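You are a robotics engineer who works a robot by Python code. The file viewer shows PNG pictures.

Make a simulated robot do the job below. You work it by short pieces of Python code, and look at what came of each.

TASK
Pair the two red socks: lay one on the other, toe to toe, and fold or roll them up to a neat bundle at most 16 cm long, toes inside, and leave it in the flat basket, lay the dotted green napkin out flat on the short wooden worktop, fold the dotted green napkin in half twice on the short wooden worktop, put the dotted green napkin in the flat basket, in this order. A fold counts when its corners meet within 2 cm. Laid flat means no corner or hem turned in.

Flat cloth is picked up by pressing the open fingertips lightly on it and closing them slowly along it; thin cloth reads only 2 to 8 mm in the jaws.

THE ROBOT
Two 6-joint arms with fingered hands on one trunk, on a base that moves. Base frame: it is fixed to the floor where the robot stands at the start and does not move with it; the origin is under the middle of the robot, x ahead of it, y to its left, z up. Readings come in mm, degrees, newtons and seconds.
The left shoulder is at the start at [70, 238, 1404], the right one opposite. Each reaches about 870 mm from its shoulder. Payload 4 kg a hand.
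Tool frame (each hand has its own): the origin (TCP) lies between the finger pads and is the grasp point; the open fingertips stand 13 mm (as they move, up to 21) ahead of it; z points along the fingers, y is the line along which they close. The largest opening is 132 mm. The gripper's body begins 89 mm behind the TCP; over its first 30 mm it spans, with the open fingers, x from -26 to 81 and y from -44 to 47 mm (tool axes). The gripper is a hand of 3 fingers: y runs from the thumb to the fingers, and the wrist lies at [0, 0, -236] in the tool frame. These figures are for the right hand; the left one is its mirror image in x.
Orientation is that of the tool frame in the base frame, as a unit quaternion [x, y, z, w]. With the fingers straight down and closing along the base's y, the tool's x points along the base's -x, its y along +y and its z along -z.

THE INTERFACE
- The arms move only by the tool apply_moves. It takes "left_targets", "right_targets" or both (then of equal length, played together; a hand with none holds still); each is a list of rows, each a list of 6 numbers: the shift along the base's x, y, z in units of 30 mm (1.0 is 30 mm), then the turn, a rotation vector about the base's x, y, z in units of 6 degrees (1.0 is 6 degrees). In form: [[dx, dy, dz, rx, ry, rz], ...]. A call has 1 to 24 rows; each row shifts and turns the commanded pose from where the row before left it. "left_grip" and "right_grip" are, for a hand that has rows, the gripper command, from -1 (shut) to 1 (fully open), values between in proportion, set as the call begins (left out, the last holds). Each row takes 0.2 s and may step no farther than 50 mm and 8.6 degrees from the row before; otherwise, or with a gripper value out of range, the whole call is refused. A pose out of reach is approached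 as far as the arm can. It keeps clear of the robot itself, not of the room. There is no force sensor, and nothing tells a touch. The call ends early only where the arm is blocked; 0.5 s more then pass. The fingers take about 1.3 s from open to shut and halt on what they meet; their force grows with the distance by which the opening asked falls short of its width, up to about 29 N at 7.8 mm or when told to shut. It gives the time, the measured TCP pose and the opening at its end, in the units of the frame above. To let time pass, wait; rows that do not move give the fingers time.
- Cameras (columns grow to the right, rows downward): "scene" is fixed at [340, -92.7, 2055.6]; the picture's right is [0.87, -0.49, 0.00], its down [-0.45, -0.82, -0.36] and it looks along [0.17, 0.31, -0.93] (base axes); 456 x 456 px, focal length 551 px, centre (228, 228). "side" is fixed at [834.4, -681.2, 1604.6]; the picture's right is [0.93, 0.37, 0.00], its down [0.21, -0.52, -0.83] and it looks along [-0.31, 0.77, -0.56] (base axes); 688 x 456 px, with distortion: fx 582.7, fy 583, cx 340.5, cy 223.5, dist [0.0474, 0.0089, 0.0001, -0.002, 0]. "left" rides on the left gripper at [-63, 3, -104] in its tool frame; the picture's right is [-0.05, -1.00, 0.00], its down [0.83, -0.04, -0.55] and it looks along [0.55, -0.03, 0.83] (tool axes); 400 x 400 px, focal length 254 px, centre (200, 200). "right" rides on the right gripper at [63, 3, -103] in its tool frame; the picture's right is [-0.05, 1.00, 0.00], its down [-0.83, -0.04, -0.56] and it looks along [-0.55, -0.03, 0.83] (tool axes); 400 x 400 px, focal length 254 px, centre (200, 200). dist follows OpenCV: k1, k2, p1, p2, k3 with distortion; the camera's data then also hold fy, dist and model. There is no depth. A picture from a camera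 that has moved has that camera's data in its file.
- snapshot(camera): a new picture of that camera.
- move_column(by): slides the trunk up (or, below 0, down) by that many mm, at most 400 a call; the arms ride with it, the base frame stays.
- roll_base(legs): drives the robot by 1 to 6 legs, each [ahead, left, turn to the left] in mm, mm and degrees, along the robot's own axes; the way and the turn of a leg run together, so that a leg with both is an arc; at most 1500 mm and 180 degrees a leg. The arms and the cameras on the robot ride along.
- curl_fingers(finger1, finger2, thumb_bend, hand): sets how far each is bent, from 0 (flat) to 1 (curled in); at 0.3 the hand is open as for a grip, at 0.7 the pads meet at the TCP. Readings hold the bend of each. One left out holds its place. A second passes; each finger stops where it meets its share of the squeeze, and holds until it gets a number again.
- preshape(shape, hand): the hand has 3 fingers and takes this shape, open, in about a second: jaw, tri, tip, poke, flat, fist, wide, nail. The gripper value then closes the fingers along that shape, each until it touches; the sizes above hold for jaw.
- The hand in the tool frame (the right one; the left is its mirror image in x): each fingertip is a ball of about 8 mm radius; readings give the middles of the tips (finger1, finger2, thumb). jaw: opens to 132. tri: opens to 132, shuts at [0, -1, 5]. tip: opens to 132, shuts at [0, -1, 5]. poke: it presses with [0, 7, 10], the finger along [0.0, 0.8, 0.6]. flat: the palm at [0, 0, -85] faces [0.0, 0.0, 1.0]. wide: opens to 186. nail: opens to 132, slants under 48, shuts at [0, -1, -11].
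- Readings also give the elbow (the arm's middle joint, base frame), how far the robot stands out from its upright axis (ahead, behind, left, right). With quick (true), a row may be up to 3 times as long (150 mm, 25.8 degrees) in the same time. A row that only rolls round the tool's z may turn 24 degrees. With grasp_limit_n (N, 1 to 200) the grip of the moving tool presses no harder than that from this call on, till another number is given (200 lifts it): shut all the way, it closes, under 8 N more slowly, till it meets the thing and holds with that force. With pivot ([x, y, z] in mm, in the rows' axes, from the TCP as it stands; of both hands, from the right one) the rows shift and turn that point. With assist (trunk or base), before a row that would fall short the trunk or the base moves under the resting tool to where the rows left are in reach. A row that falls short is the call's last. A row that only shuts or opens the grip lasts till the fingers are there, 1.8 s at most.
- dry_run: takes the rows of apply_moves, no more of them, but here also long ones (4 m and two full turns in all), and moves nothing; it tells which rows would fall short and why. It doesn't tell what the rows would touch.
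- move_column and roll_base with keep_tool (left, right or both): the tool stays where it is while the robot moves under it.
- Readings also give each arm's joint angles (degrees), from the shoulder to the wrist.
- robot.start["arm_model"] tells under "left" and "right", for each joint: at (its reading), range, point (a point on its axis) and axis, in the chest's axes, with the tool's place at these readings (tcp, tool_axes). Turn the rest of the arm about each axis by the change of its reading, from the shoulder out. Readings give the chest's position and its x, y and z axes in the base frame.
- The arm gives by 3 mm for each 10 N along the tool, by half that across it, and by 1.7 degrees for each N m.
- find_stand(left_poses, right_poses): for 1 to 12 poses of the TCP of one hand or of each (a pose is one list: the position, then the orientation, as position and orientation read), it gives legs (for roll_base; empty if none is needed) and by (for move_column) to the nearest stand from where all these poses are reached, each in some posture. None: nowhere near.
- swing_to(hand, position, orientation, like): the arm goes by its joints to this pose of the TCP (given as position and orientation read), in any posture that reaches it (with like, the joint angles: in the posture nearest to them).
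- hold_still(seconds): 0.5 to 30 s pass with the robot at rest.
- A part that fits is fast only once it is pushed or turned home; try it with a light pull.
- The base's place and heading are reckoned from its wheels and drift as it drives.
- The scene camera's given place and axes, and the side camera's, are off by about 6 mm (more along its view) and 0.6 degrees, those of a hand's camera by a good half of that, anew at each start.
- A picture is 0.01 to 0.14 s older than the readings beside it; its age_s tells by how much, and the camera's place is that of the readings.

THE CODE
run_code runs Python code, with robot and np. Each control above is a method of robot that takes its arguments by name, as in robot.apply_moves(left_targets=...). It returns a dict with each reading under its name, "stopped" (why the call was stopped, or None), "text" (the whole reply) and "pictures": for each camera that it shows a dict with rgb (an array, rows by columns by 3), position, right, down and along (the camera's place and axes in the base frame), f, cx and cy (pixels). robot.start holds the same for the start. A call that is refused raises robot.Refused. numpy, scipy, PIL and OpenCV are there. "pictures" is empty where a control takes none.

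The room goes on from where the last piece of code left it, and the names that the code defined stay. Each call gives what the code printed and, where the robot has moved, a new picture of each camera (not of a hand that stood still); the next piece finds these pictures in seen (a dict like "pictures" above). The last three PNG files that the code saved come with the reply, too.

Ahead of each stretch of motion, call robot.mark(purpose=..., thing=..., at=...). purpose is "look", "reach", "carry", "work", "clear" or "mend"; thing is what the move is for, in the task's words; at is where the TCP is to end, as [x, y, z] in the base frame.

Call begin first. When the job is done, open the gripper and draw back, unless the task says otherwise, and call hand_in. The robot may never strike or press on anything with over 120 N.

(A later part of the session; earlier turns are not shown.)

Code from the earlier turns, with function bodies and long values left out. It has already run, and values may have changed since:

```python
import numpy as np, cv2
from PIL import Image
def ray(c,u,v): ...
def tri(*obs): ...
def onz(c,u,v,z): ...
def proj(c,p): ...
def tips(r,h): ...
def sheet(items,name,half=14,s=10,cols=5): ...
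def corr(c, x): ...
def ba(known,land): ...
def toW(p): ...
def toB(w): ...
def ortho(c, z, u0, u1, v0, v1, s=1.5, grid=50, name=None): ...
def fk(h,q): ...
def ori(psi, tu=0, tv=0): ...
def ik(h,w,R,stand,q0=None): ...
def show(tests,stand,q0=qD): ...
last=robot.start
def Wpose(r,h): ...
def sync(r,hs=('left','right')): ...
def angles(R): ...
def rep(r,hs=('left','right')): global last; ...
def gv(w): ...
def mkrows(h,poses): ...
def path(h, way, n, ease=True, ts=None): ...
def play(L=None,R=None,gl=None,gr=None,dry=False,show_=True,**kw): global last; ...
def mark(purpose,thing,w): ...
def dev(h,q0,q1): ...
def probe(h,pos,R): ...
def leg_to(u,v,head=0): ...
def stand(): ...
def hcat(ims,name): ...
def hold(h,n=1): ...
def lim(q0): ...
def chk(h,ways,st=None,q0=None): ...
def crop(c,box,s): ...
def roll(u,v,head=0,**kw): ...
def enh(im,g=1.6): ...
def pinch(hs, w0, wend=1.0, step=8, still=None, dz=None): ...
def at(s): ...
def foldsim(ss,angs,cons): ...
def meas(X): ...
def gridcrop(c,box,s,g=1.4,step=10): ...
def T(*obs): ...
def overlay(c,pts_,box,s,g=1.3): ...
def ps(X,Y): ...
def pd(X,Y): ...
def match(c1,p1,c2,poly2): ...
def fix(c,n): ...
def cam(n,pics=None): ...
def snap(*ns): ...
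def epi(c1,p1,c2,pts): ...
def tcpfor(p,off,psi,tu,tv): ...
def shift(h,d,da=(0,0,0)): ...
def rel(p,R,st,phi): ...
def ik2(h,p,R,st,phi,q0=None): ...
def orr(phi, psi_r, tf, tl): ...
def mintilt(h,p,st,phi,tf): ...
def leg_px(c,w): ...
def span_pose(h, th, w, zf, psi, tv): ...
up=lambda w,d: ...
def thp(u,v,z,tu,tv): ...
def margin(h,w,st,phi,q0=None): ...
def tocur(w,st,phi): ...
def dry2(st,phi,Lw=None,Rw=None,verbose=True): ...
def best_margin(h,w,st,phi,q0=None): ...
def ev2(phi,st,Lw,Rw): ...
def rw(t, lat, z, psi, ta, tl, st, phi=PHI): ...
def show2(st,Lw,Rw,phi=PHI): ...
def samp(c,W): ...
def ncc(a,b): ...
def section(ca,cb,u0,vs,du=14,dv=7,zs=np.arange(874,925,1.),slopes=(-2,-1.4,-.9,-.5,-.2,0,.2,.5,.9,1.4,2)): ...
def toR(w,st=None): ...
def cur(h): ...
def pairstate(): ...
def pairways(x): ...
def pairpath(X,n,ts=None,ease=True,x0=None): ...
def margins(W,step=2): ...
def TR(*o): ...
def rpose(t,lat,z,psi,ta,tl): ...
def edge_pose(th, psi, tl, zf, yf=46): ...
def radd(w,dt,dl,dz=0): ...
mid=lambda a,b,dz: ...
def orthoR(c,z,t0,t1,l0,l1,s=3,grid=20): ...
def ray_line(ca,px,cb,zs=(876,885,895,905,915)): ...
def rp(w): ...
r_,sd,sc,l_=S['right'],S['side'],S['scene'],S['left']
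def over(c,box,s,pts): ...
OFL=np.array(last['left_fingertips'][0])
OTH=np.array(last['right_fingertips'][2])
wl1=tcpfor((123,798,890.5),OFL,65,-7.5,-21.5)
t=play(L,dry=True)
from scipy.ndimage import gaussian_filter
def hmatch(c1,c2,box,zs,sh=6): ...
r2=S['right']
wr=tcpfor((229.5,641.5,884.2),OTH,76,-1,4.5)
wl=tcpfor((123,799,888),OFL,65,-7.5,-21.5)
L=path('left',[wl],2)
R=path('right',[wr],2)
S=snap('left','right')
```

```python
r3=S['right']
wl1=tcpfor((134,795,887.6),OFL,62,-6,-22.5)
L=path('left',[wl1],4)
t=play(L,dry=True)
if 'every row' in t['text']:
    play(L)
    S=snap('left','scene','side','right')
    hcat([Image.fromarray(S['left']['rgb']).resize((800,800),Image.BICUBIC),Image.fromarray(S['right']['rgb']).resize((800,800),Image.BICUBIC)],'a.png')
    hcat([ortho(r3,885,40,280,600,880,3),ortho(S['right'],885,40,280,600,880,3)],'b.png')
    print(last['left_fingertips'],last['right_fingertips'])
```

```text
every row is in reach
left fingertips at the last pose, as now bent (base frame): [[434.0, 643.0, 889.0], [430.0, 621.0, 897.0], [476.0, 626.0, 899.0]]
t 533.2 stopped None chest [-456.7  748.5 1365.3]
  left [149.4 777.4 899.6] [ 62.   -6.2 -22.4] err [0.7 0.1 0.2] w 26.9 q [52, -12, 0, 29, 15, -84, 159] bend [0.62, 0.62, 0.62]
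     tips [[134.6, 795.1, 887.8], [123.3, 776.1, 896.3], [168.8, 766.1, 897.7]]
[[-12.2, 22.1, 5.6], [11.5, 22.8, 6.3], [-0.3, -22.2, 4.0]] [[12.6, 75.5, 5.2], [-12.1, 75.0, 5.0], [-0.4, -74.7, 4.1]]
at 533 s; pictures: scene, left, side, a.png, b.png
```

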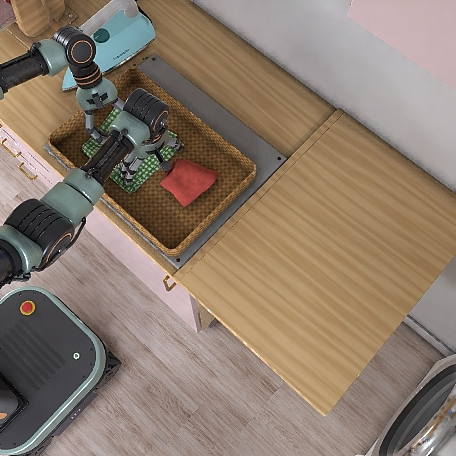

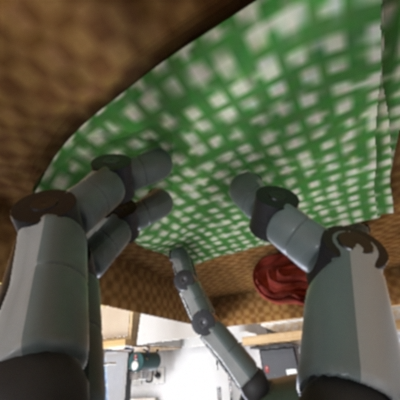

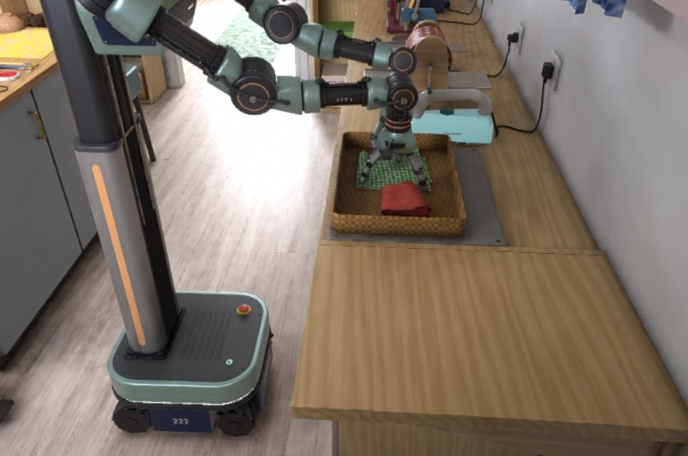

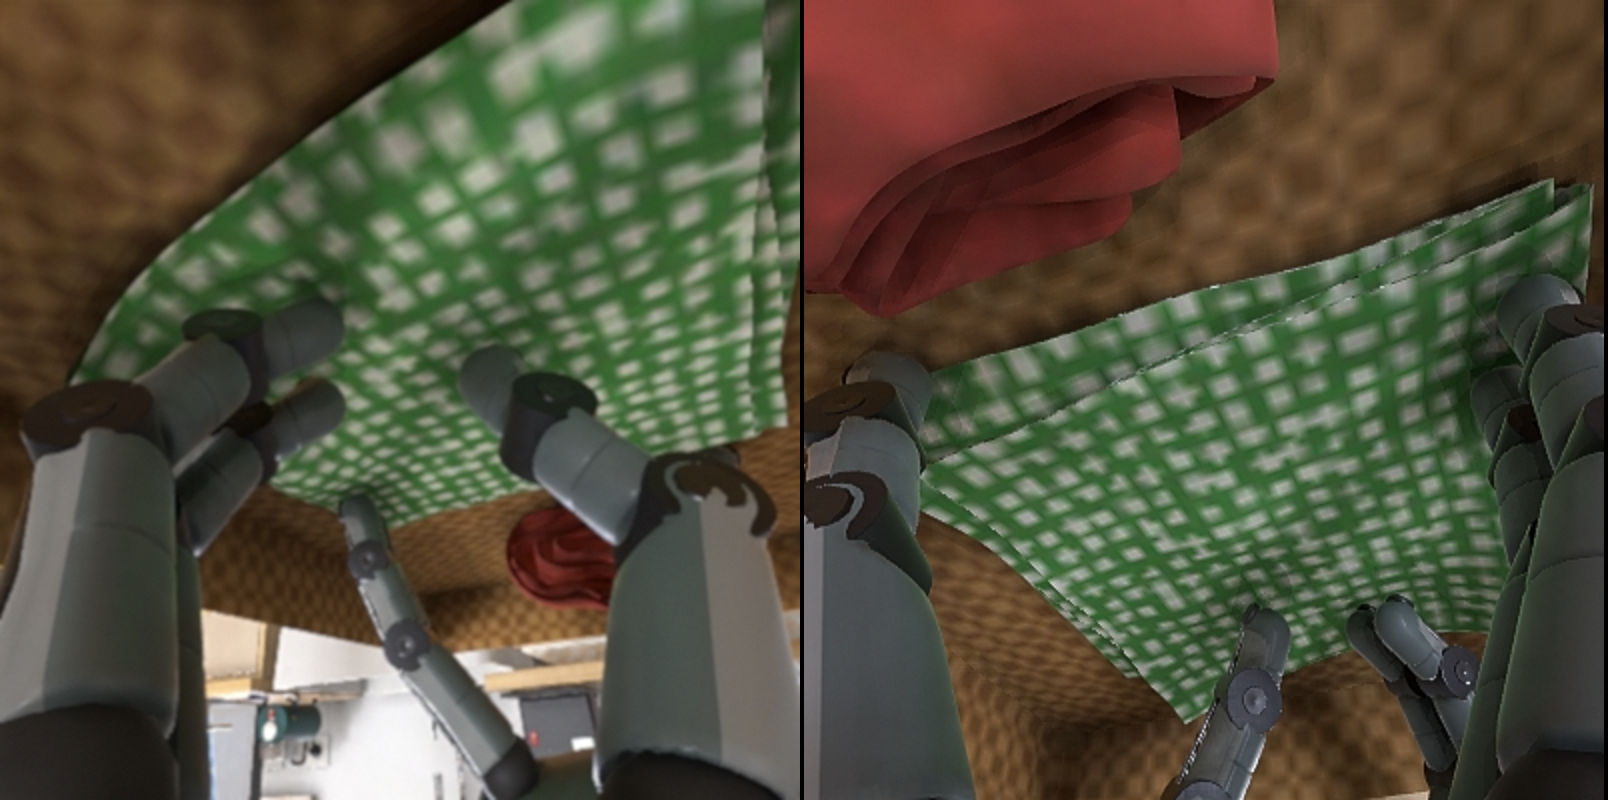

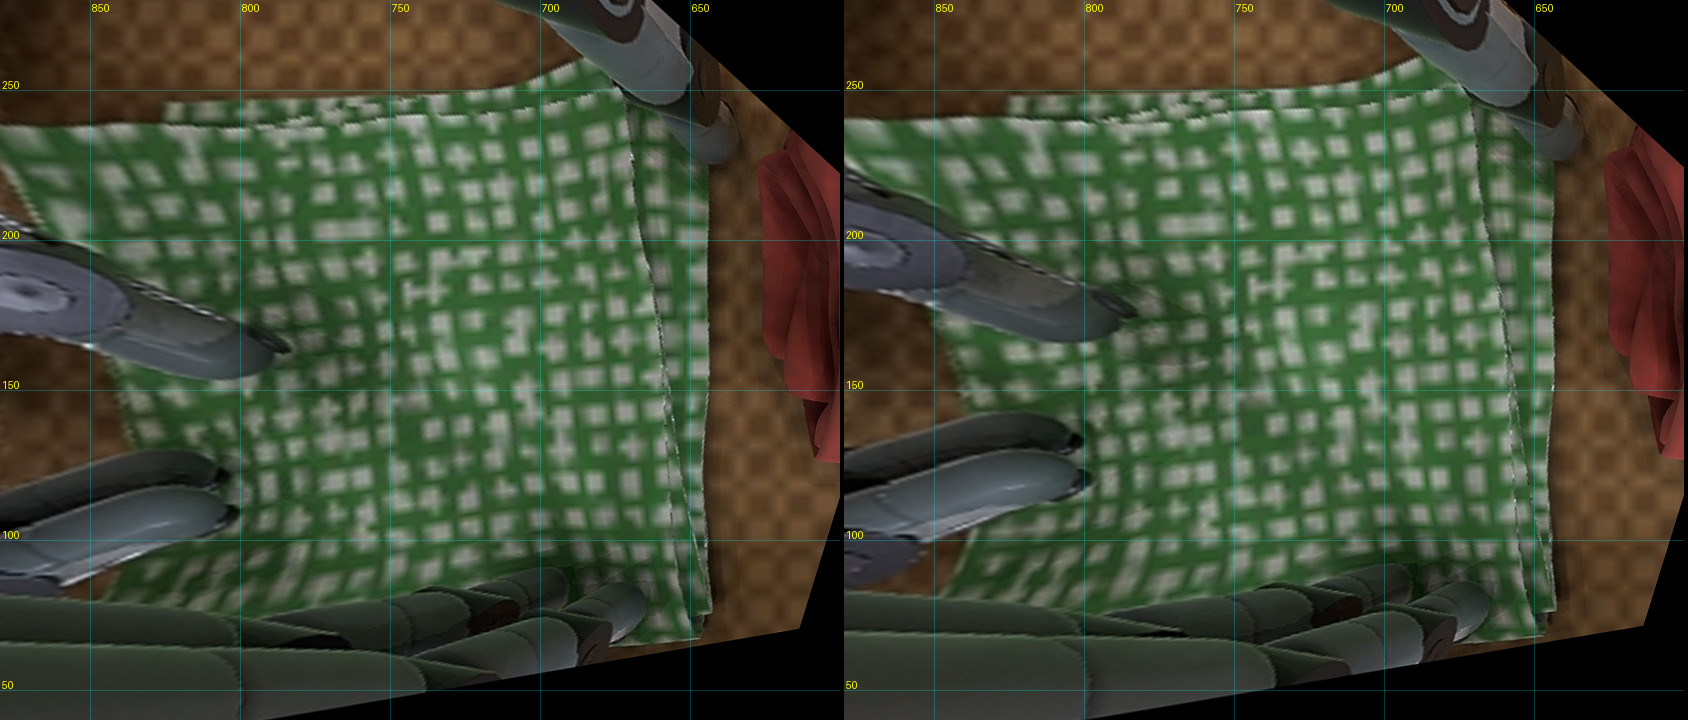

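```python
r4=S['right']
wl=tcpfor((134,795,885.2),OFL,62,-6,-22.5)
play(path('left',[wl],2));print(last['left_fingertips'],last['right_fingertips']);rep(last,['right'])
```

```text
t 534.0 stopped None chest [-458.9  748.8 1365.1]
  left [149.1 778.9 899. ] [ 62.   -6.  -22.4] err [0.4 1.6 2. ] w 26.9 q [52, -12, 0, 28, 16, -84, 159] bend [0.62, 0.62, 0.62]
     tips [[134.4, 796.6, 887.2], [123.0, 777.5, 895.6], [168.5, 767.6, 897.2]]
[[-12.2, 22.1, 5.6], [11.5, 22.8, 6.3], [-0.3, -22.2, 4.0]] [[12.6, 75.5, 5.2], [-12.1, 75.0, 5.0], [-0.4, -74.7, 4.1]]
t 534.0 stopped None chest [-458.9  748.8 1365.1]
  right [156.4 657.2 892.3] [75.8 -0.6  4.6] err [-0.6 -1.6  1.4] w 130.9 q [43, -12, 0, 47, -4, -90, -157] bend [0.29, 0.3, 0.31]
     tips [[80.1, 663.8, 888.4], [86.6, 687.6, 890.5], [228.9, 639.7, 886.0]]
at 534 s; pictures: scene, side
```

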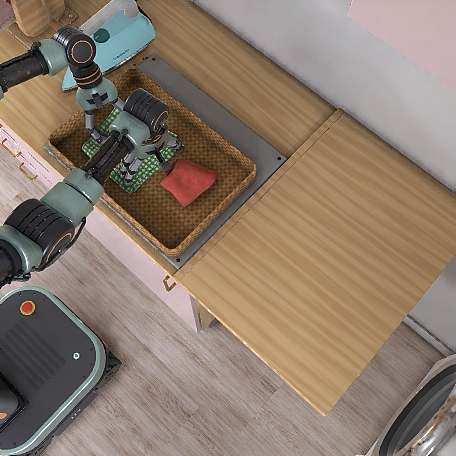

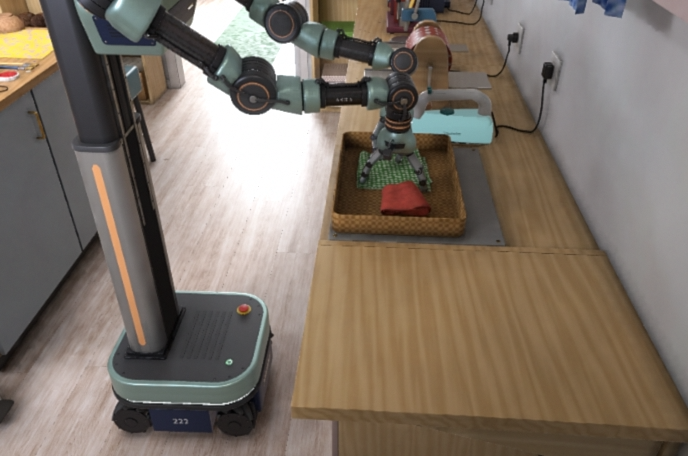

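```python
wl1=tcpfor((144,790,885.4),OFL,58,-3,-23.5)
L=path('left',[wl1],4)
t=play(L,dry=True)
if 'every row' in t['text']:
    play(L)
    S=snap('left','scene','side','right')
    hcat([Image.fromarray(S['left']['rgb']).resize((800,800),Image.BICUBIC),Image.fromarray(S['right']['rgb']).resize((800,800),Image.BICUBIC)],'a.png')
    hcat([ortho(r4,885,40,280,600,880,3),ortho(S['right'],885,40,280,600,880,3)],'b.png')
    print(last['left_fingertips'],last['right_fingertips'])
```

```text
every row is in reach
left fingertips at the last pose, as now bent (base frame): [[445.0, 642.0, 887.0], [439.0, 620.0, 895.0], [485.0, 622.0, 900.0]]
t 535.1 stopped None chest [-458.9  749.  1365.1]
  left [155.6 773.2 899.6] [ 57.9  -3.2 -23.5] err [-1.2  1.3  0.9] w 27.0 q [49, -13, 0, 34, 15, -83, 154] bend [0.61, 0.62, 0.62]
     tips [[142.8, 791.4, 886.3], [129.8, 773.2, 894.2], [174.4, 760.8, 899.5]]
[[-12.2, 22.1, 5.6], [11.5, 22.8, 6.3], [-0.3, -22.2, 4.0]] [[12.6, 75.5, 5.2], [-12.1, 75.0, 5.0], [-0.4, -74.7, 4.1]]
at 535 s; pictures: scene, left, side, a.png, b.png
```

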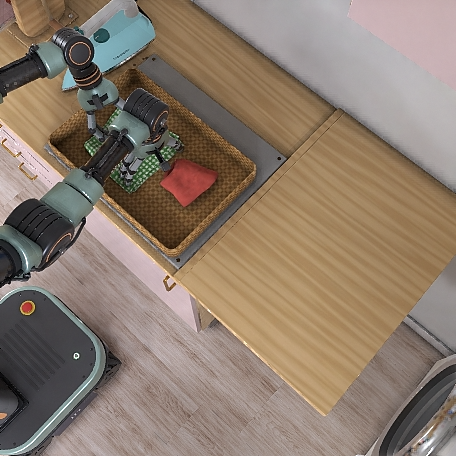

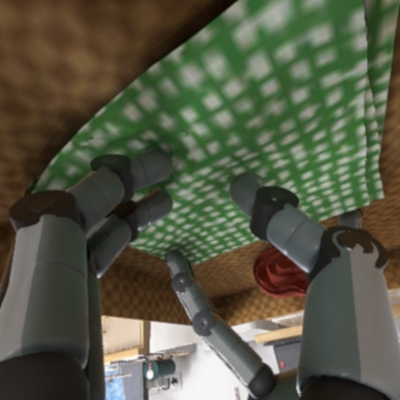

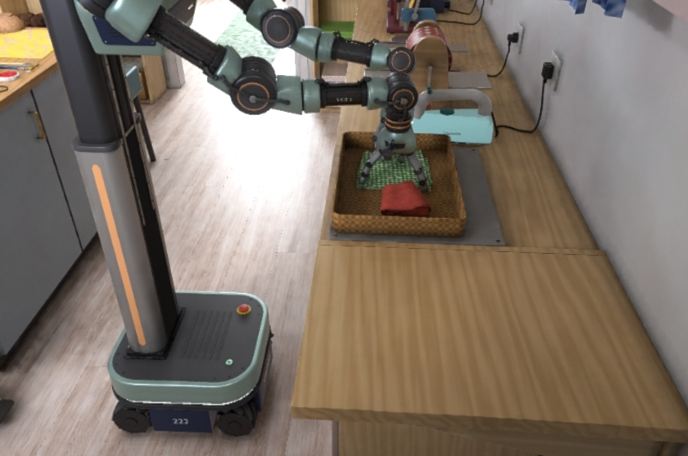

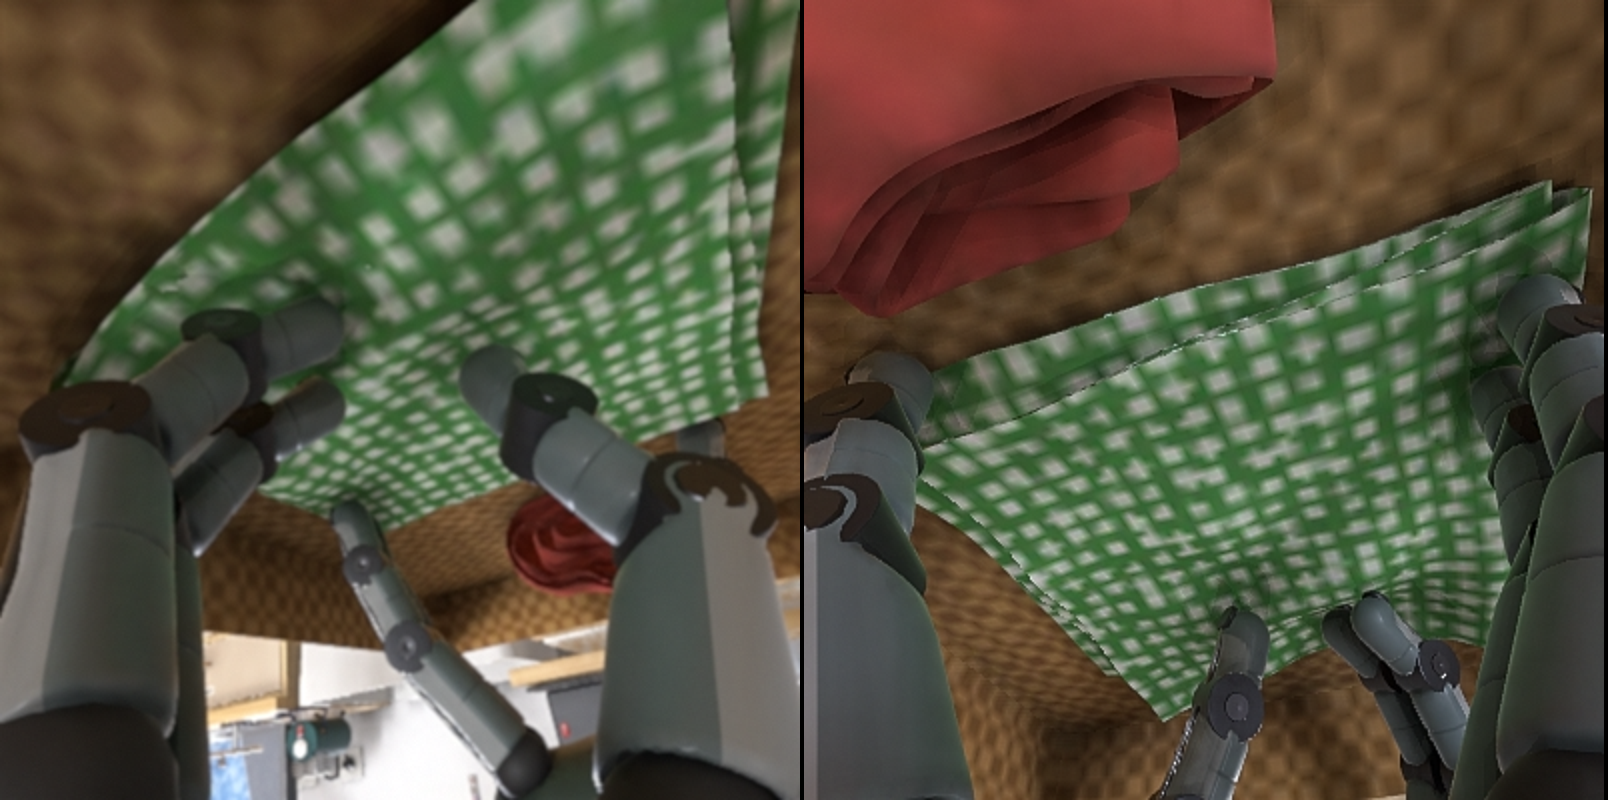

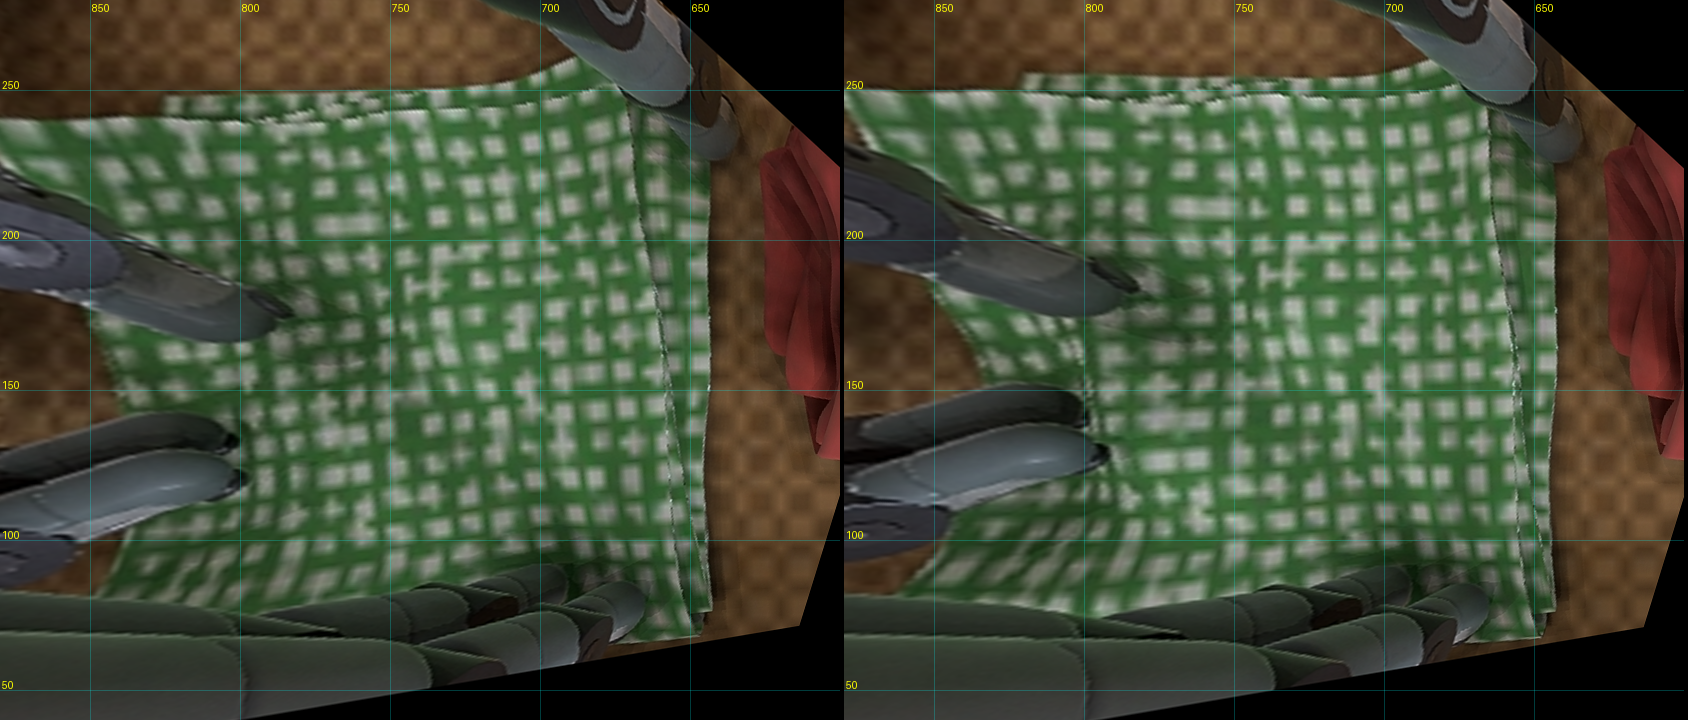

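```python
r5=S['right']
wa=tcpfor((146,791,900),OFL,59,-1,-23.5)
wh=tcpfor((198,820,915),OFL,66,10,-22)
L=path('left',[wa,tcpfor((165,803,914),OFL,62,4,-23),wh],8)
mark('reach','dotted green napkin',wh)
t=play(L,dry=True)
if 'every row' in t['text']:
    play(L)
    S=snap('left','scene','side','right')
    hcat([Image.fromarray(S['left']['rgb']).resize((800,800),Image.BICUBIC),Image.fromarray(S['right']['rgb']).resize((800,800),Image.BICUBIC)],'a.png')
    hcat([ortho(S['left'],888,40,280,620,900,3),ortho(S['right'],885,40,280,620,900,3)],'b.png')
    hcat([gridcrop(S['scene'],(60,70,200,205),6),gridcrop(S['side'],(340,120,450,200),9)],'c.png')
```

```text
every row is in reach
left fingertips at the last pose, as now bent (base frame): [[487.0, 687.0, 917.0], [484.0, 664.0, 922.0], [528.0, 673.0, 935.0]]
t 537.2 stopped None chest [-458.3  748.9 1365. ]
  left [209.6 804.9 930.9] [ 66.  10. -22.] err [-1.8  1.   0.7] w 26.9 q [47, -11, 0, 44, 14, -79, 161] bend [0.61, 0.62, 0.62]
     tips [[196.2, 821.0, 915.7], [185.5, 800.6, 921.3], [230.1, 796.0, 934.0]]
at 537 s; pictures: scene, left, side, a.png, b.png, c.png
```

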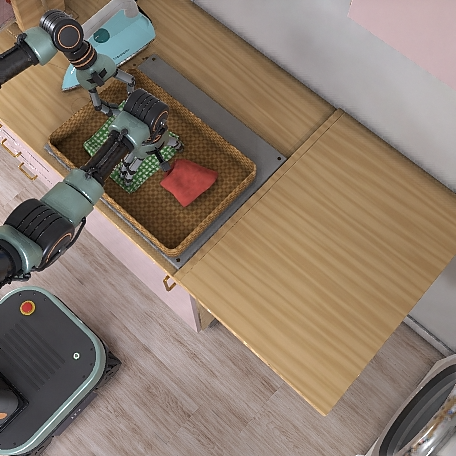

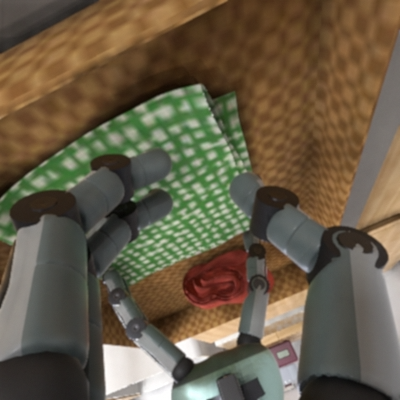

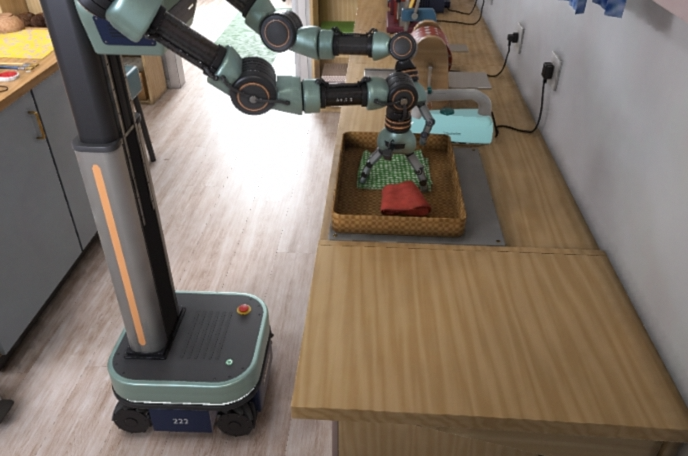

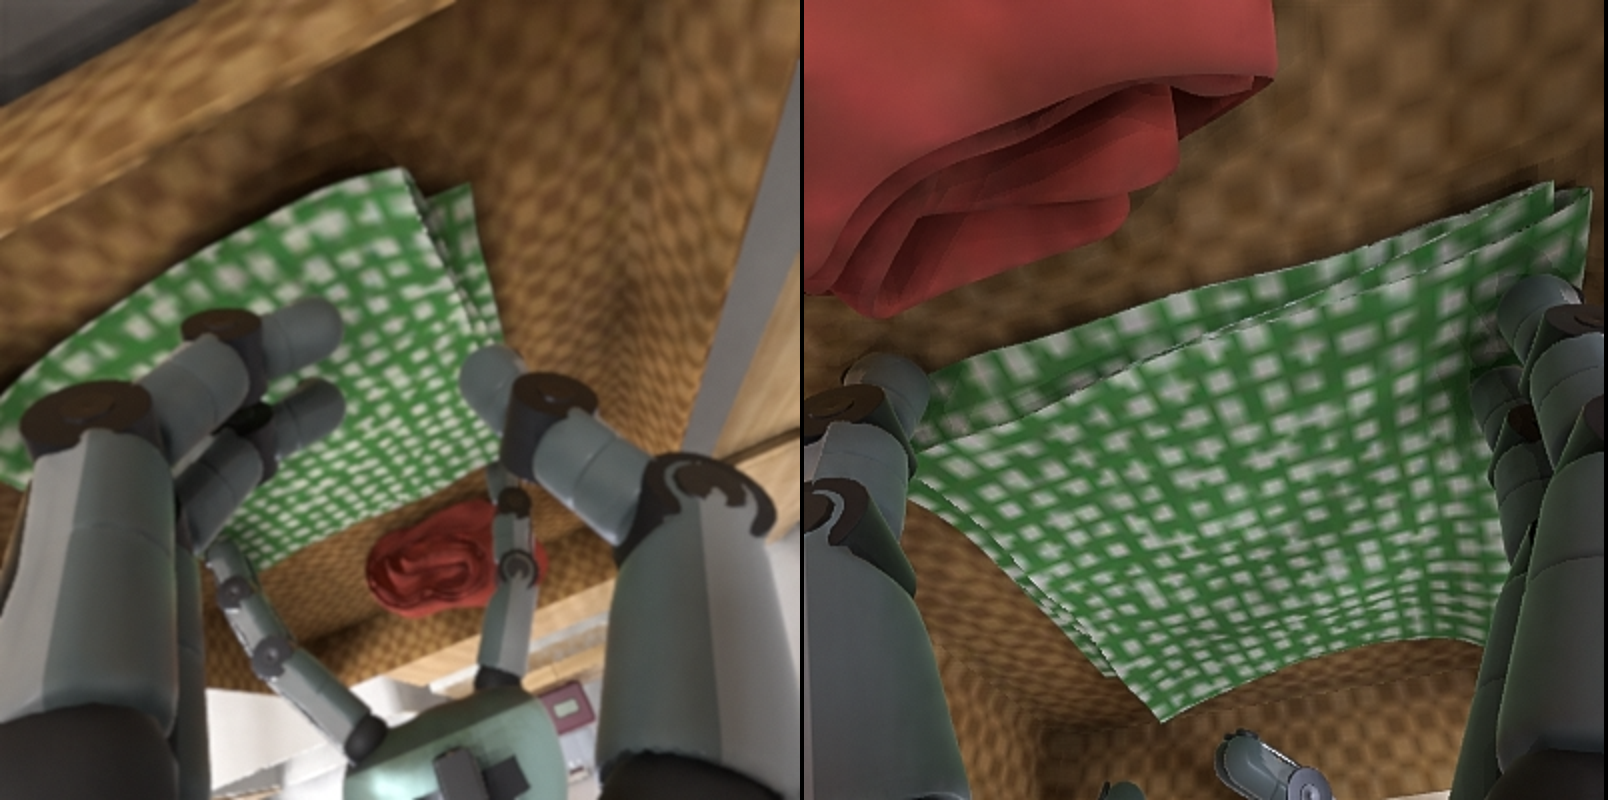

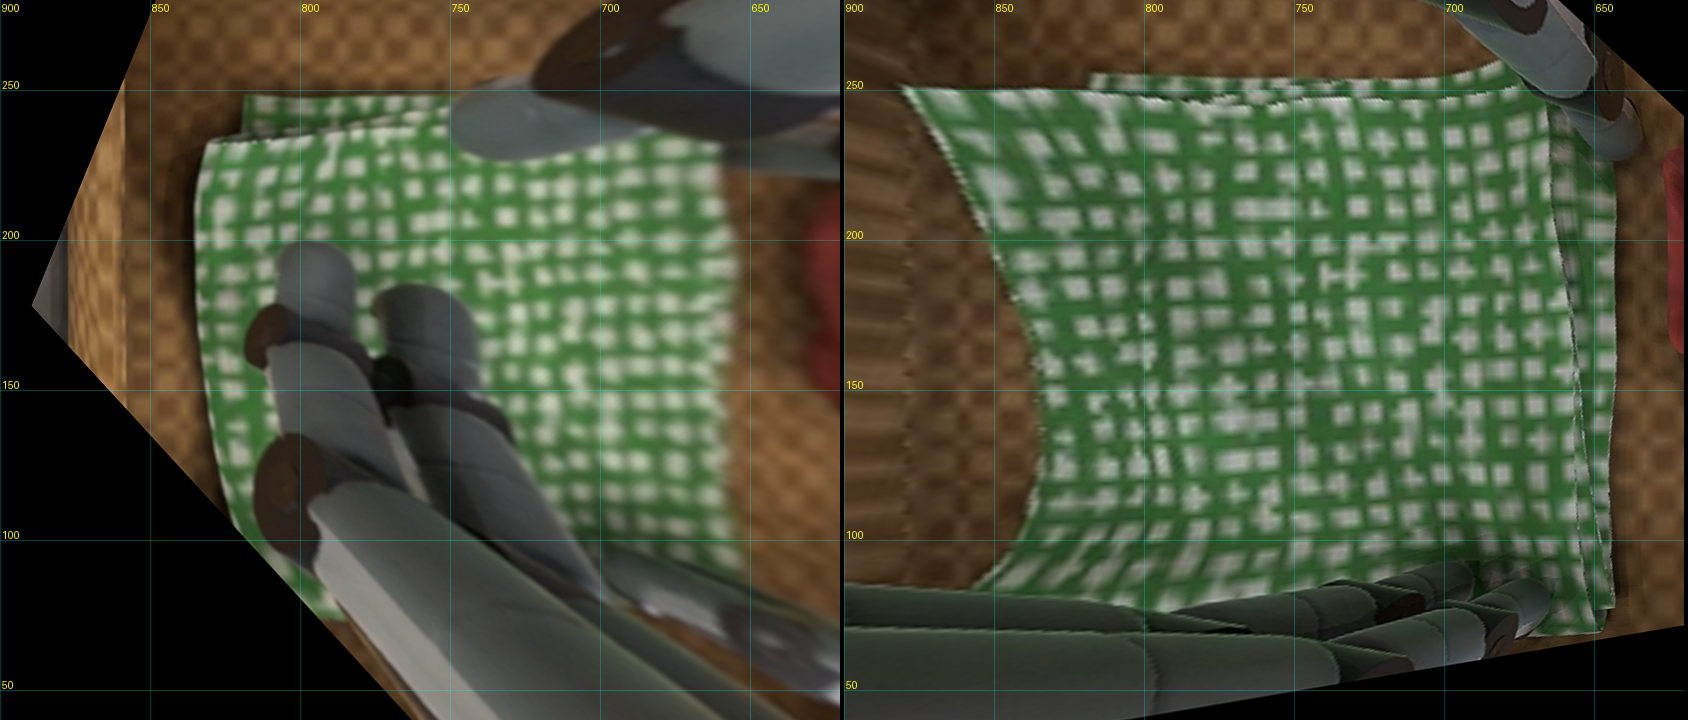

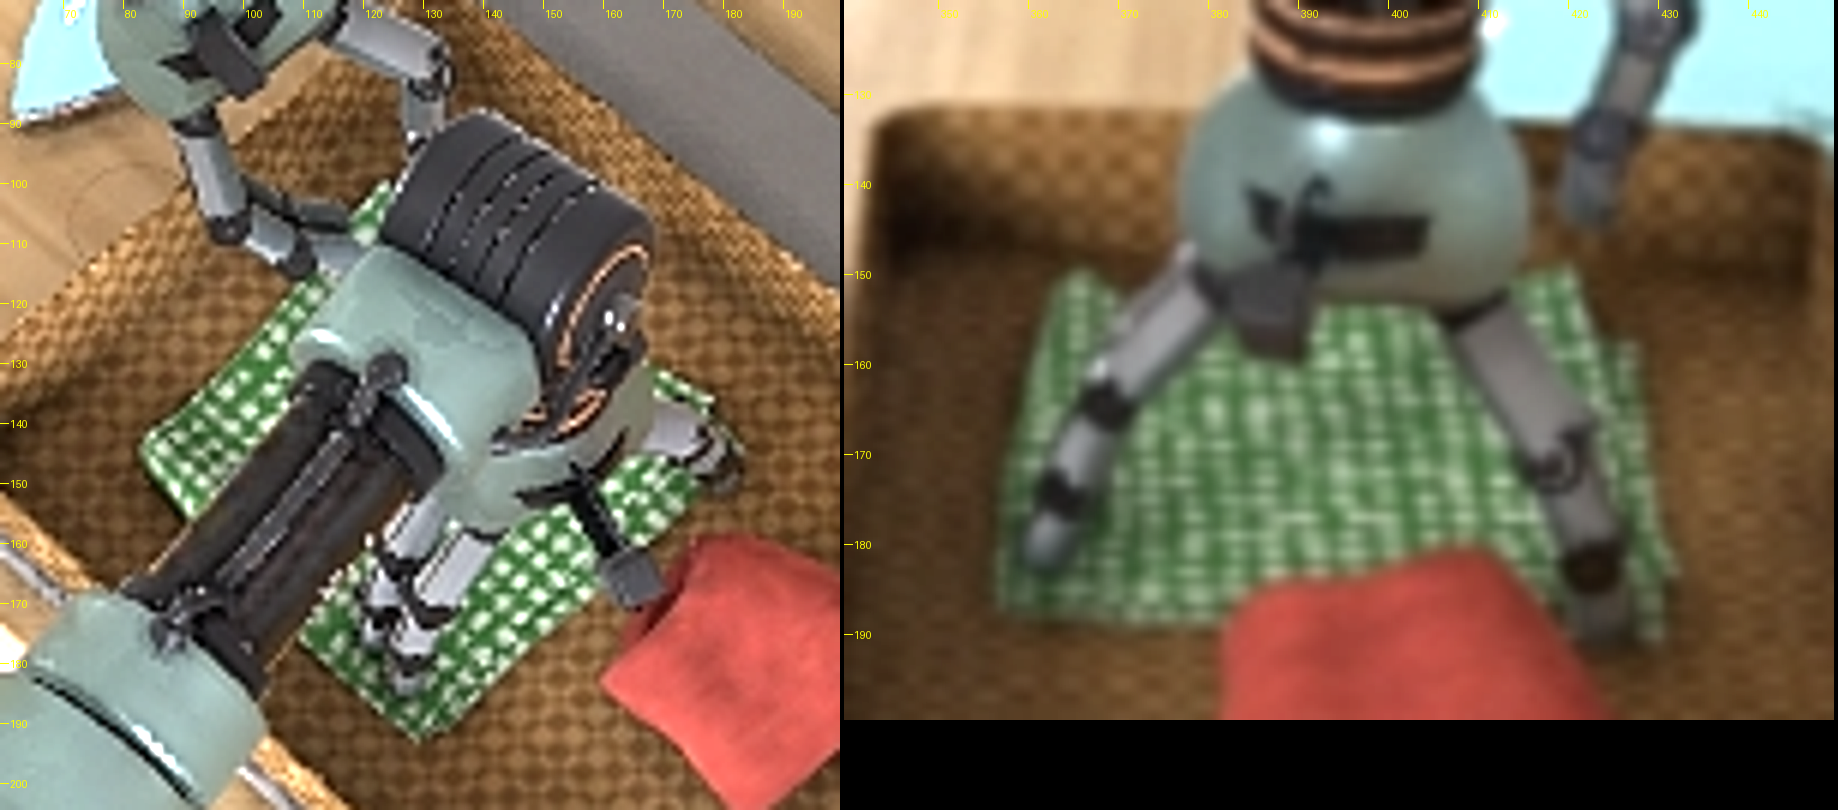

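```python
l5,r6=S['left'],S['right']
hcat([gridcrop(l5,(170,70,260,160),9),gridcrop(r6,(130,310,220,375),9)],'a.png')
print('Ttube',T((l5,201.5,83.5),(r6,178.5,361)),T((l5,201.5,83.5),(r6,178.5,361),(S['side'],420.5,149)))
print('Btube',T((l5,235,91),(r6,151,339)),T((l5,235,91),(r6,151,339),(S['side'],427.3,157.5)))
# T left edge: left cam silhouette vs right cam silhouette
for z in(886,890,894,898,902):
    a=[toW(onz(l5,x,y,z))[:2].round(0).tolist() for x,y in((201,84),(170,88),(140,105),(100,125),(50,158))]
    b=[toW(onz(r6,x,y,z))[:2].round(0).tolist() for x,y in((178.5,361),(200,350),(230,338),(270,325),(310,319))]
    print(z,a,b)
print('rim',[toW(onz(l5,x,y,922)).round(0) for x,y in((0,118),(100,66),(220,2))])
```

```text
Ttube (array([232.9, 837.4, 900.7]), [1.7, 1.7]) (array([232.7, 835.3, 897.8]), [1.4, 3.9, 3.4])
Btube (array([251.5, 815.5, 886.2]), [2.3, 2.3]) (array([251.3, 813.8, 883.8]), [1.6, 4.1, 3.2])
886 [[233.0, 829.0], [218.0, 835.0], [200.0, 834.0], [177.0, 833.0], [144.0, 829.0]] [[250.0, 878.0], [220.0, 860.0], [185.0, 845.0], [146.0, 834.0], [110.0, 837.0]]
890 [[232.0, 832.0], [218.0, 837.0], [201.0, 836.0], [178.0, 836.0], [146.0, 832.0]] [[246.0, 867.0], [217.0, 850.0], [184.0, 836.0], [145.0, 825.0], [111.0, 828.0]]
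894 [[232.0, 834.0], [218.0, 839.0], [201.0, 838.0], [180.0, 838.0], [148.0, 834.0]] [[242.0, 856.0], [214.0, 840.0], [182.0, 826.0], [145.0, 816.0], [112.0, 818.0]]
898 [[231.0, 836.0], [218.0, 841.0], [202.0, 840.0], [181.0, 840.0], [151.0, 836.0]] [[238.0, 845.0], [211.0, 830.0], [181.0, 817.0], [145.0, 807.0], [114.0, 809.0]]
902 [[231.0, 839.0], [218.0, 843.0], [202.0, 843.0], [182.0, 842.0], [153.0, 839.0]] [[234.0, 835.0], [208.0, 820.0], [179.0, 807.0], [145.0, 797.0], [115.0, 800.0]]
rim [array([165., 871., 922.]), array([201., 871., 922.]), array([241., 871., 922.])]
at 537 s; pictures: a.png
```

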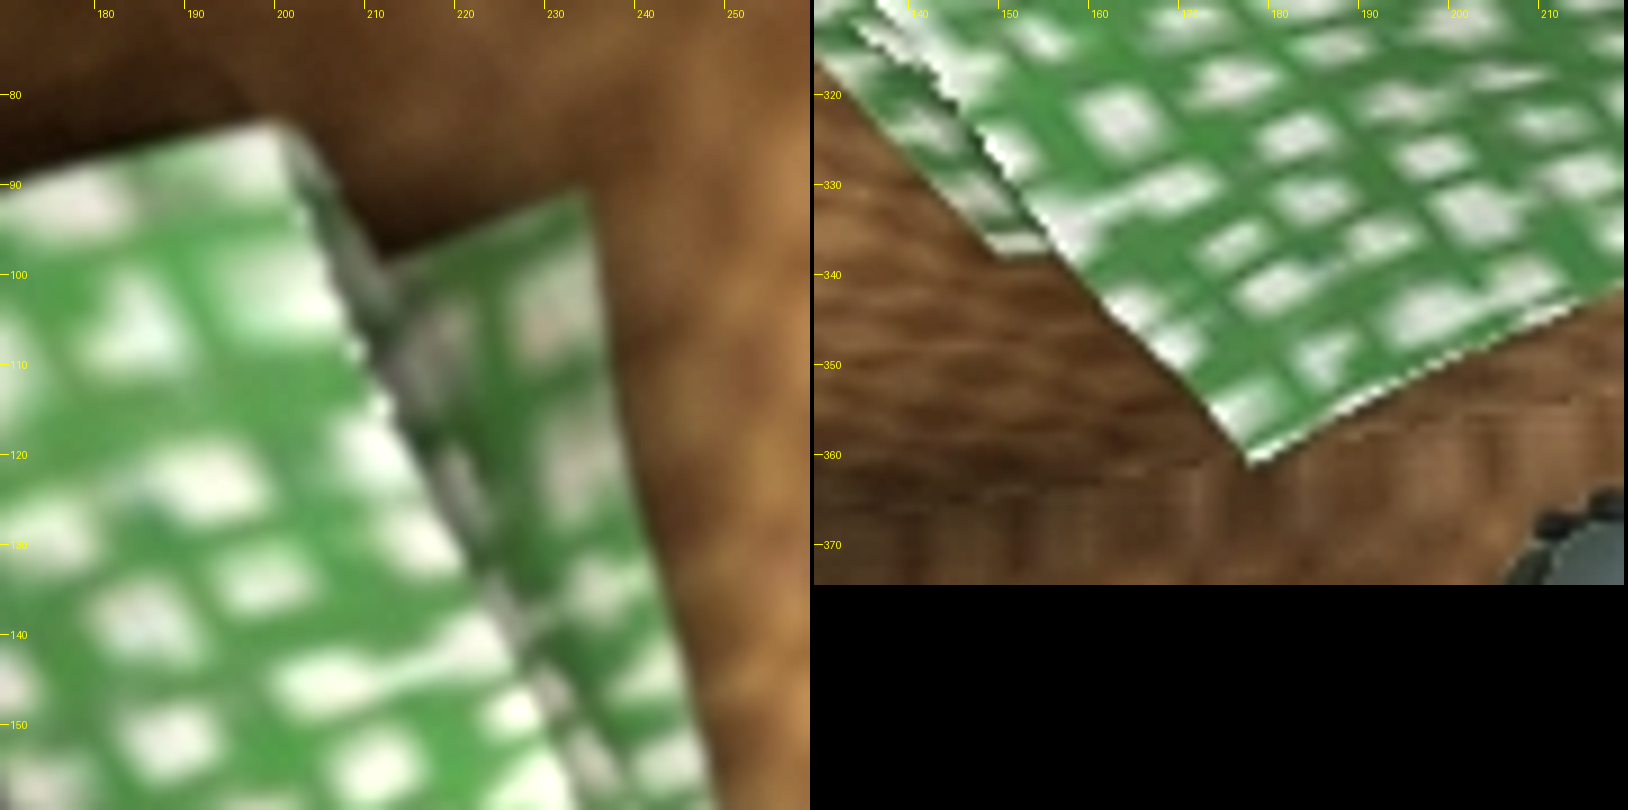

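```python
r=robot.curl_fingers(finger2=0.75,hand='left');last=r;print(r['left_fingertips'],r['left_bend'])
OFL=np.array(r['left_fingertips'][0])
wp=tcpfor((208,829,884.3),OFL,67,11,-21)
wq=tcpfor((219,827,884.3),OFL,66,13,-21)
L=path('left',[up(wp,16),wp],5)
mark('work','dotted green napkin',wq)
t=play(L+[rp(wq)],dry=True)
if 'every row' in t['text']:
    play(L)
    S1=snap('left','right')
    play(path('left',[wq],4))
    S=snap('left','scene','side','right')
    hcat([Image.fromarray(S1['left']['rgb']).resize((800,800),Image.BICUBIC),Image.fromarray(S['left']['rgb']).resize((800,800),Image.BICUBIC)],'a.png')
    hcat([ortho(S1['right'],885,40,290,620,900,3),ortho(S['right'],885,40,290,620,900,3)],'b.png')
    hcat([ortho(S1['left'],885,40,290,620,900,3),ortho(S['left'],885,40,290,620,900,3)],'c.png')
```

```text
[[-12.2, 22.1, 5.6], [12.5, -0.7, -1.2], [-0.3, -22.2, 4.0]] [0.61, 0.75, 0.62]
every row is in reach
left fingertips at the last pose, as now bent (base frame): [[505.0, 700.0, 886.0], [521.0, 677.0, 905.0], [545.0, 686.0, 905.0]]
t 539.9 stopped None chest [-458.4  749.  1365.1]
  left [220.1 813.9 900.4] [ 66.9  10.9 -21.3] err [-1.5  0.9  1. ] w 30.6 q [51, -10, 0, 31, 15, -70, 159] bend [0.62, 0.75, 0.62]
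     tips [[207.3, 829.5, 885.7], [215.3, 803.3, 905.0], [240.7, 805.4, 903.6]]
t 541.1 stopped None chest [-458.3  748.8 1365.1]
  left [231.4 812.4 900.3] [ 66.3  12.9 -20.5] err [-0.4  1.6  0.4] w 30.5 q [54, -10, 0, 26, 14, -65, 158] bend [0.62, 0.75, 0.62]
     tips [[219.1, 828.1, 885.3], [226.4, 801.6, 904.5], [251.8, 803.7, 904.1]]
at 541 s; pictures: scene, left, side, a.png, b.png, c.png
```

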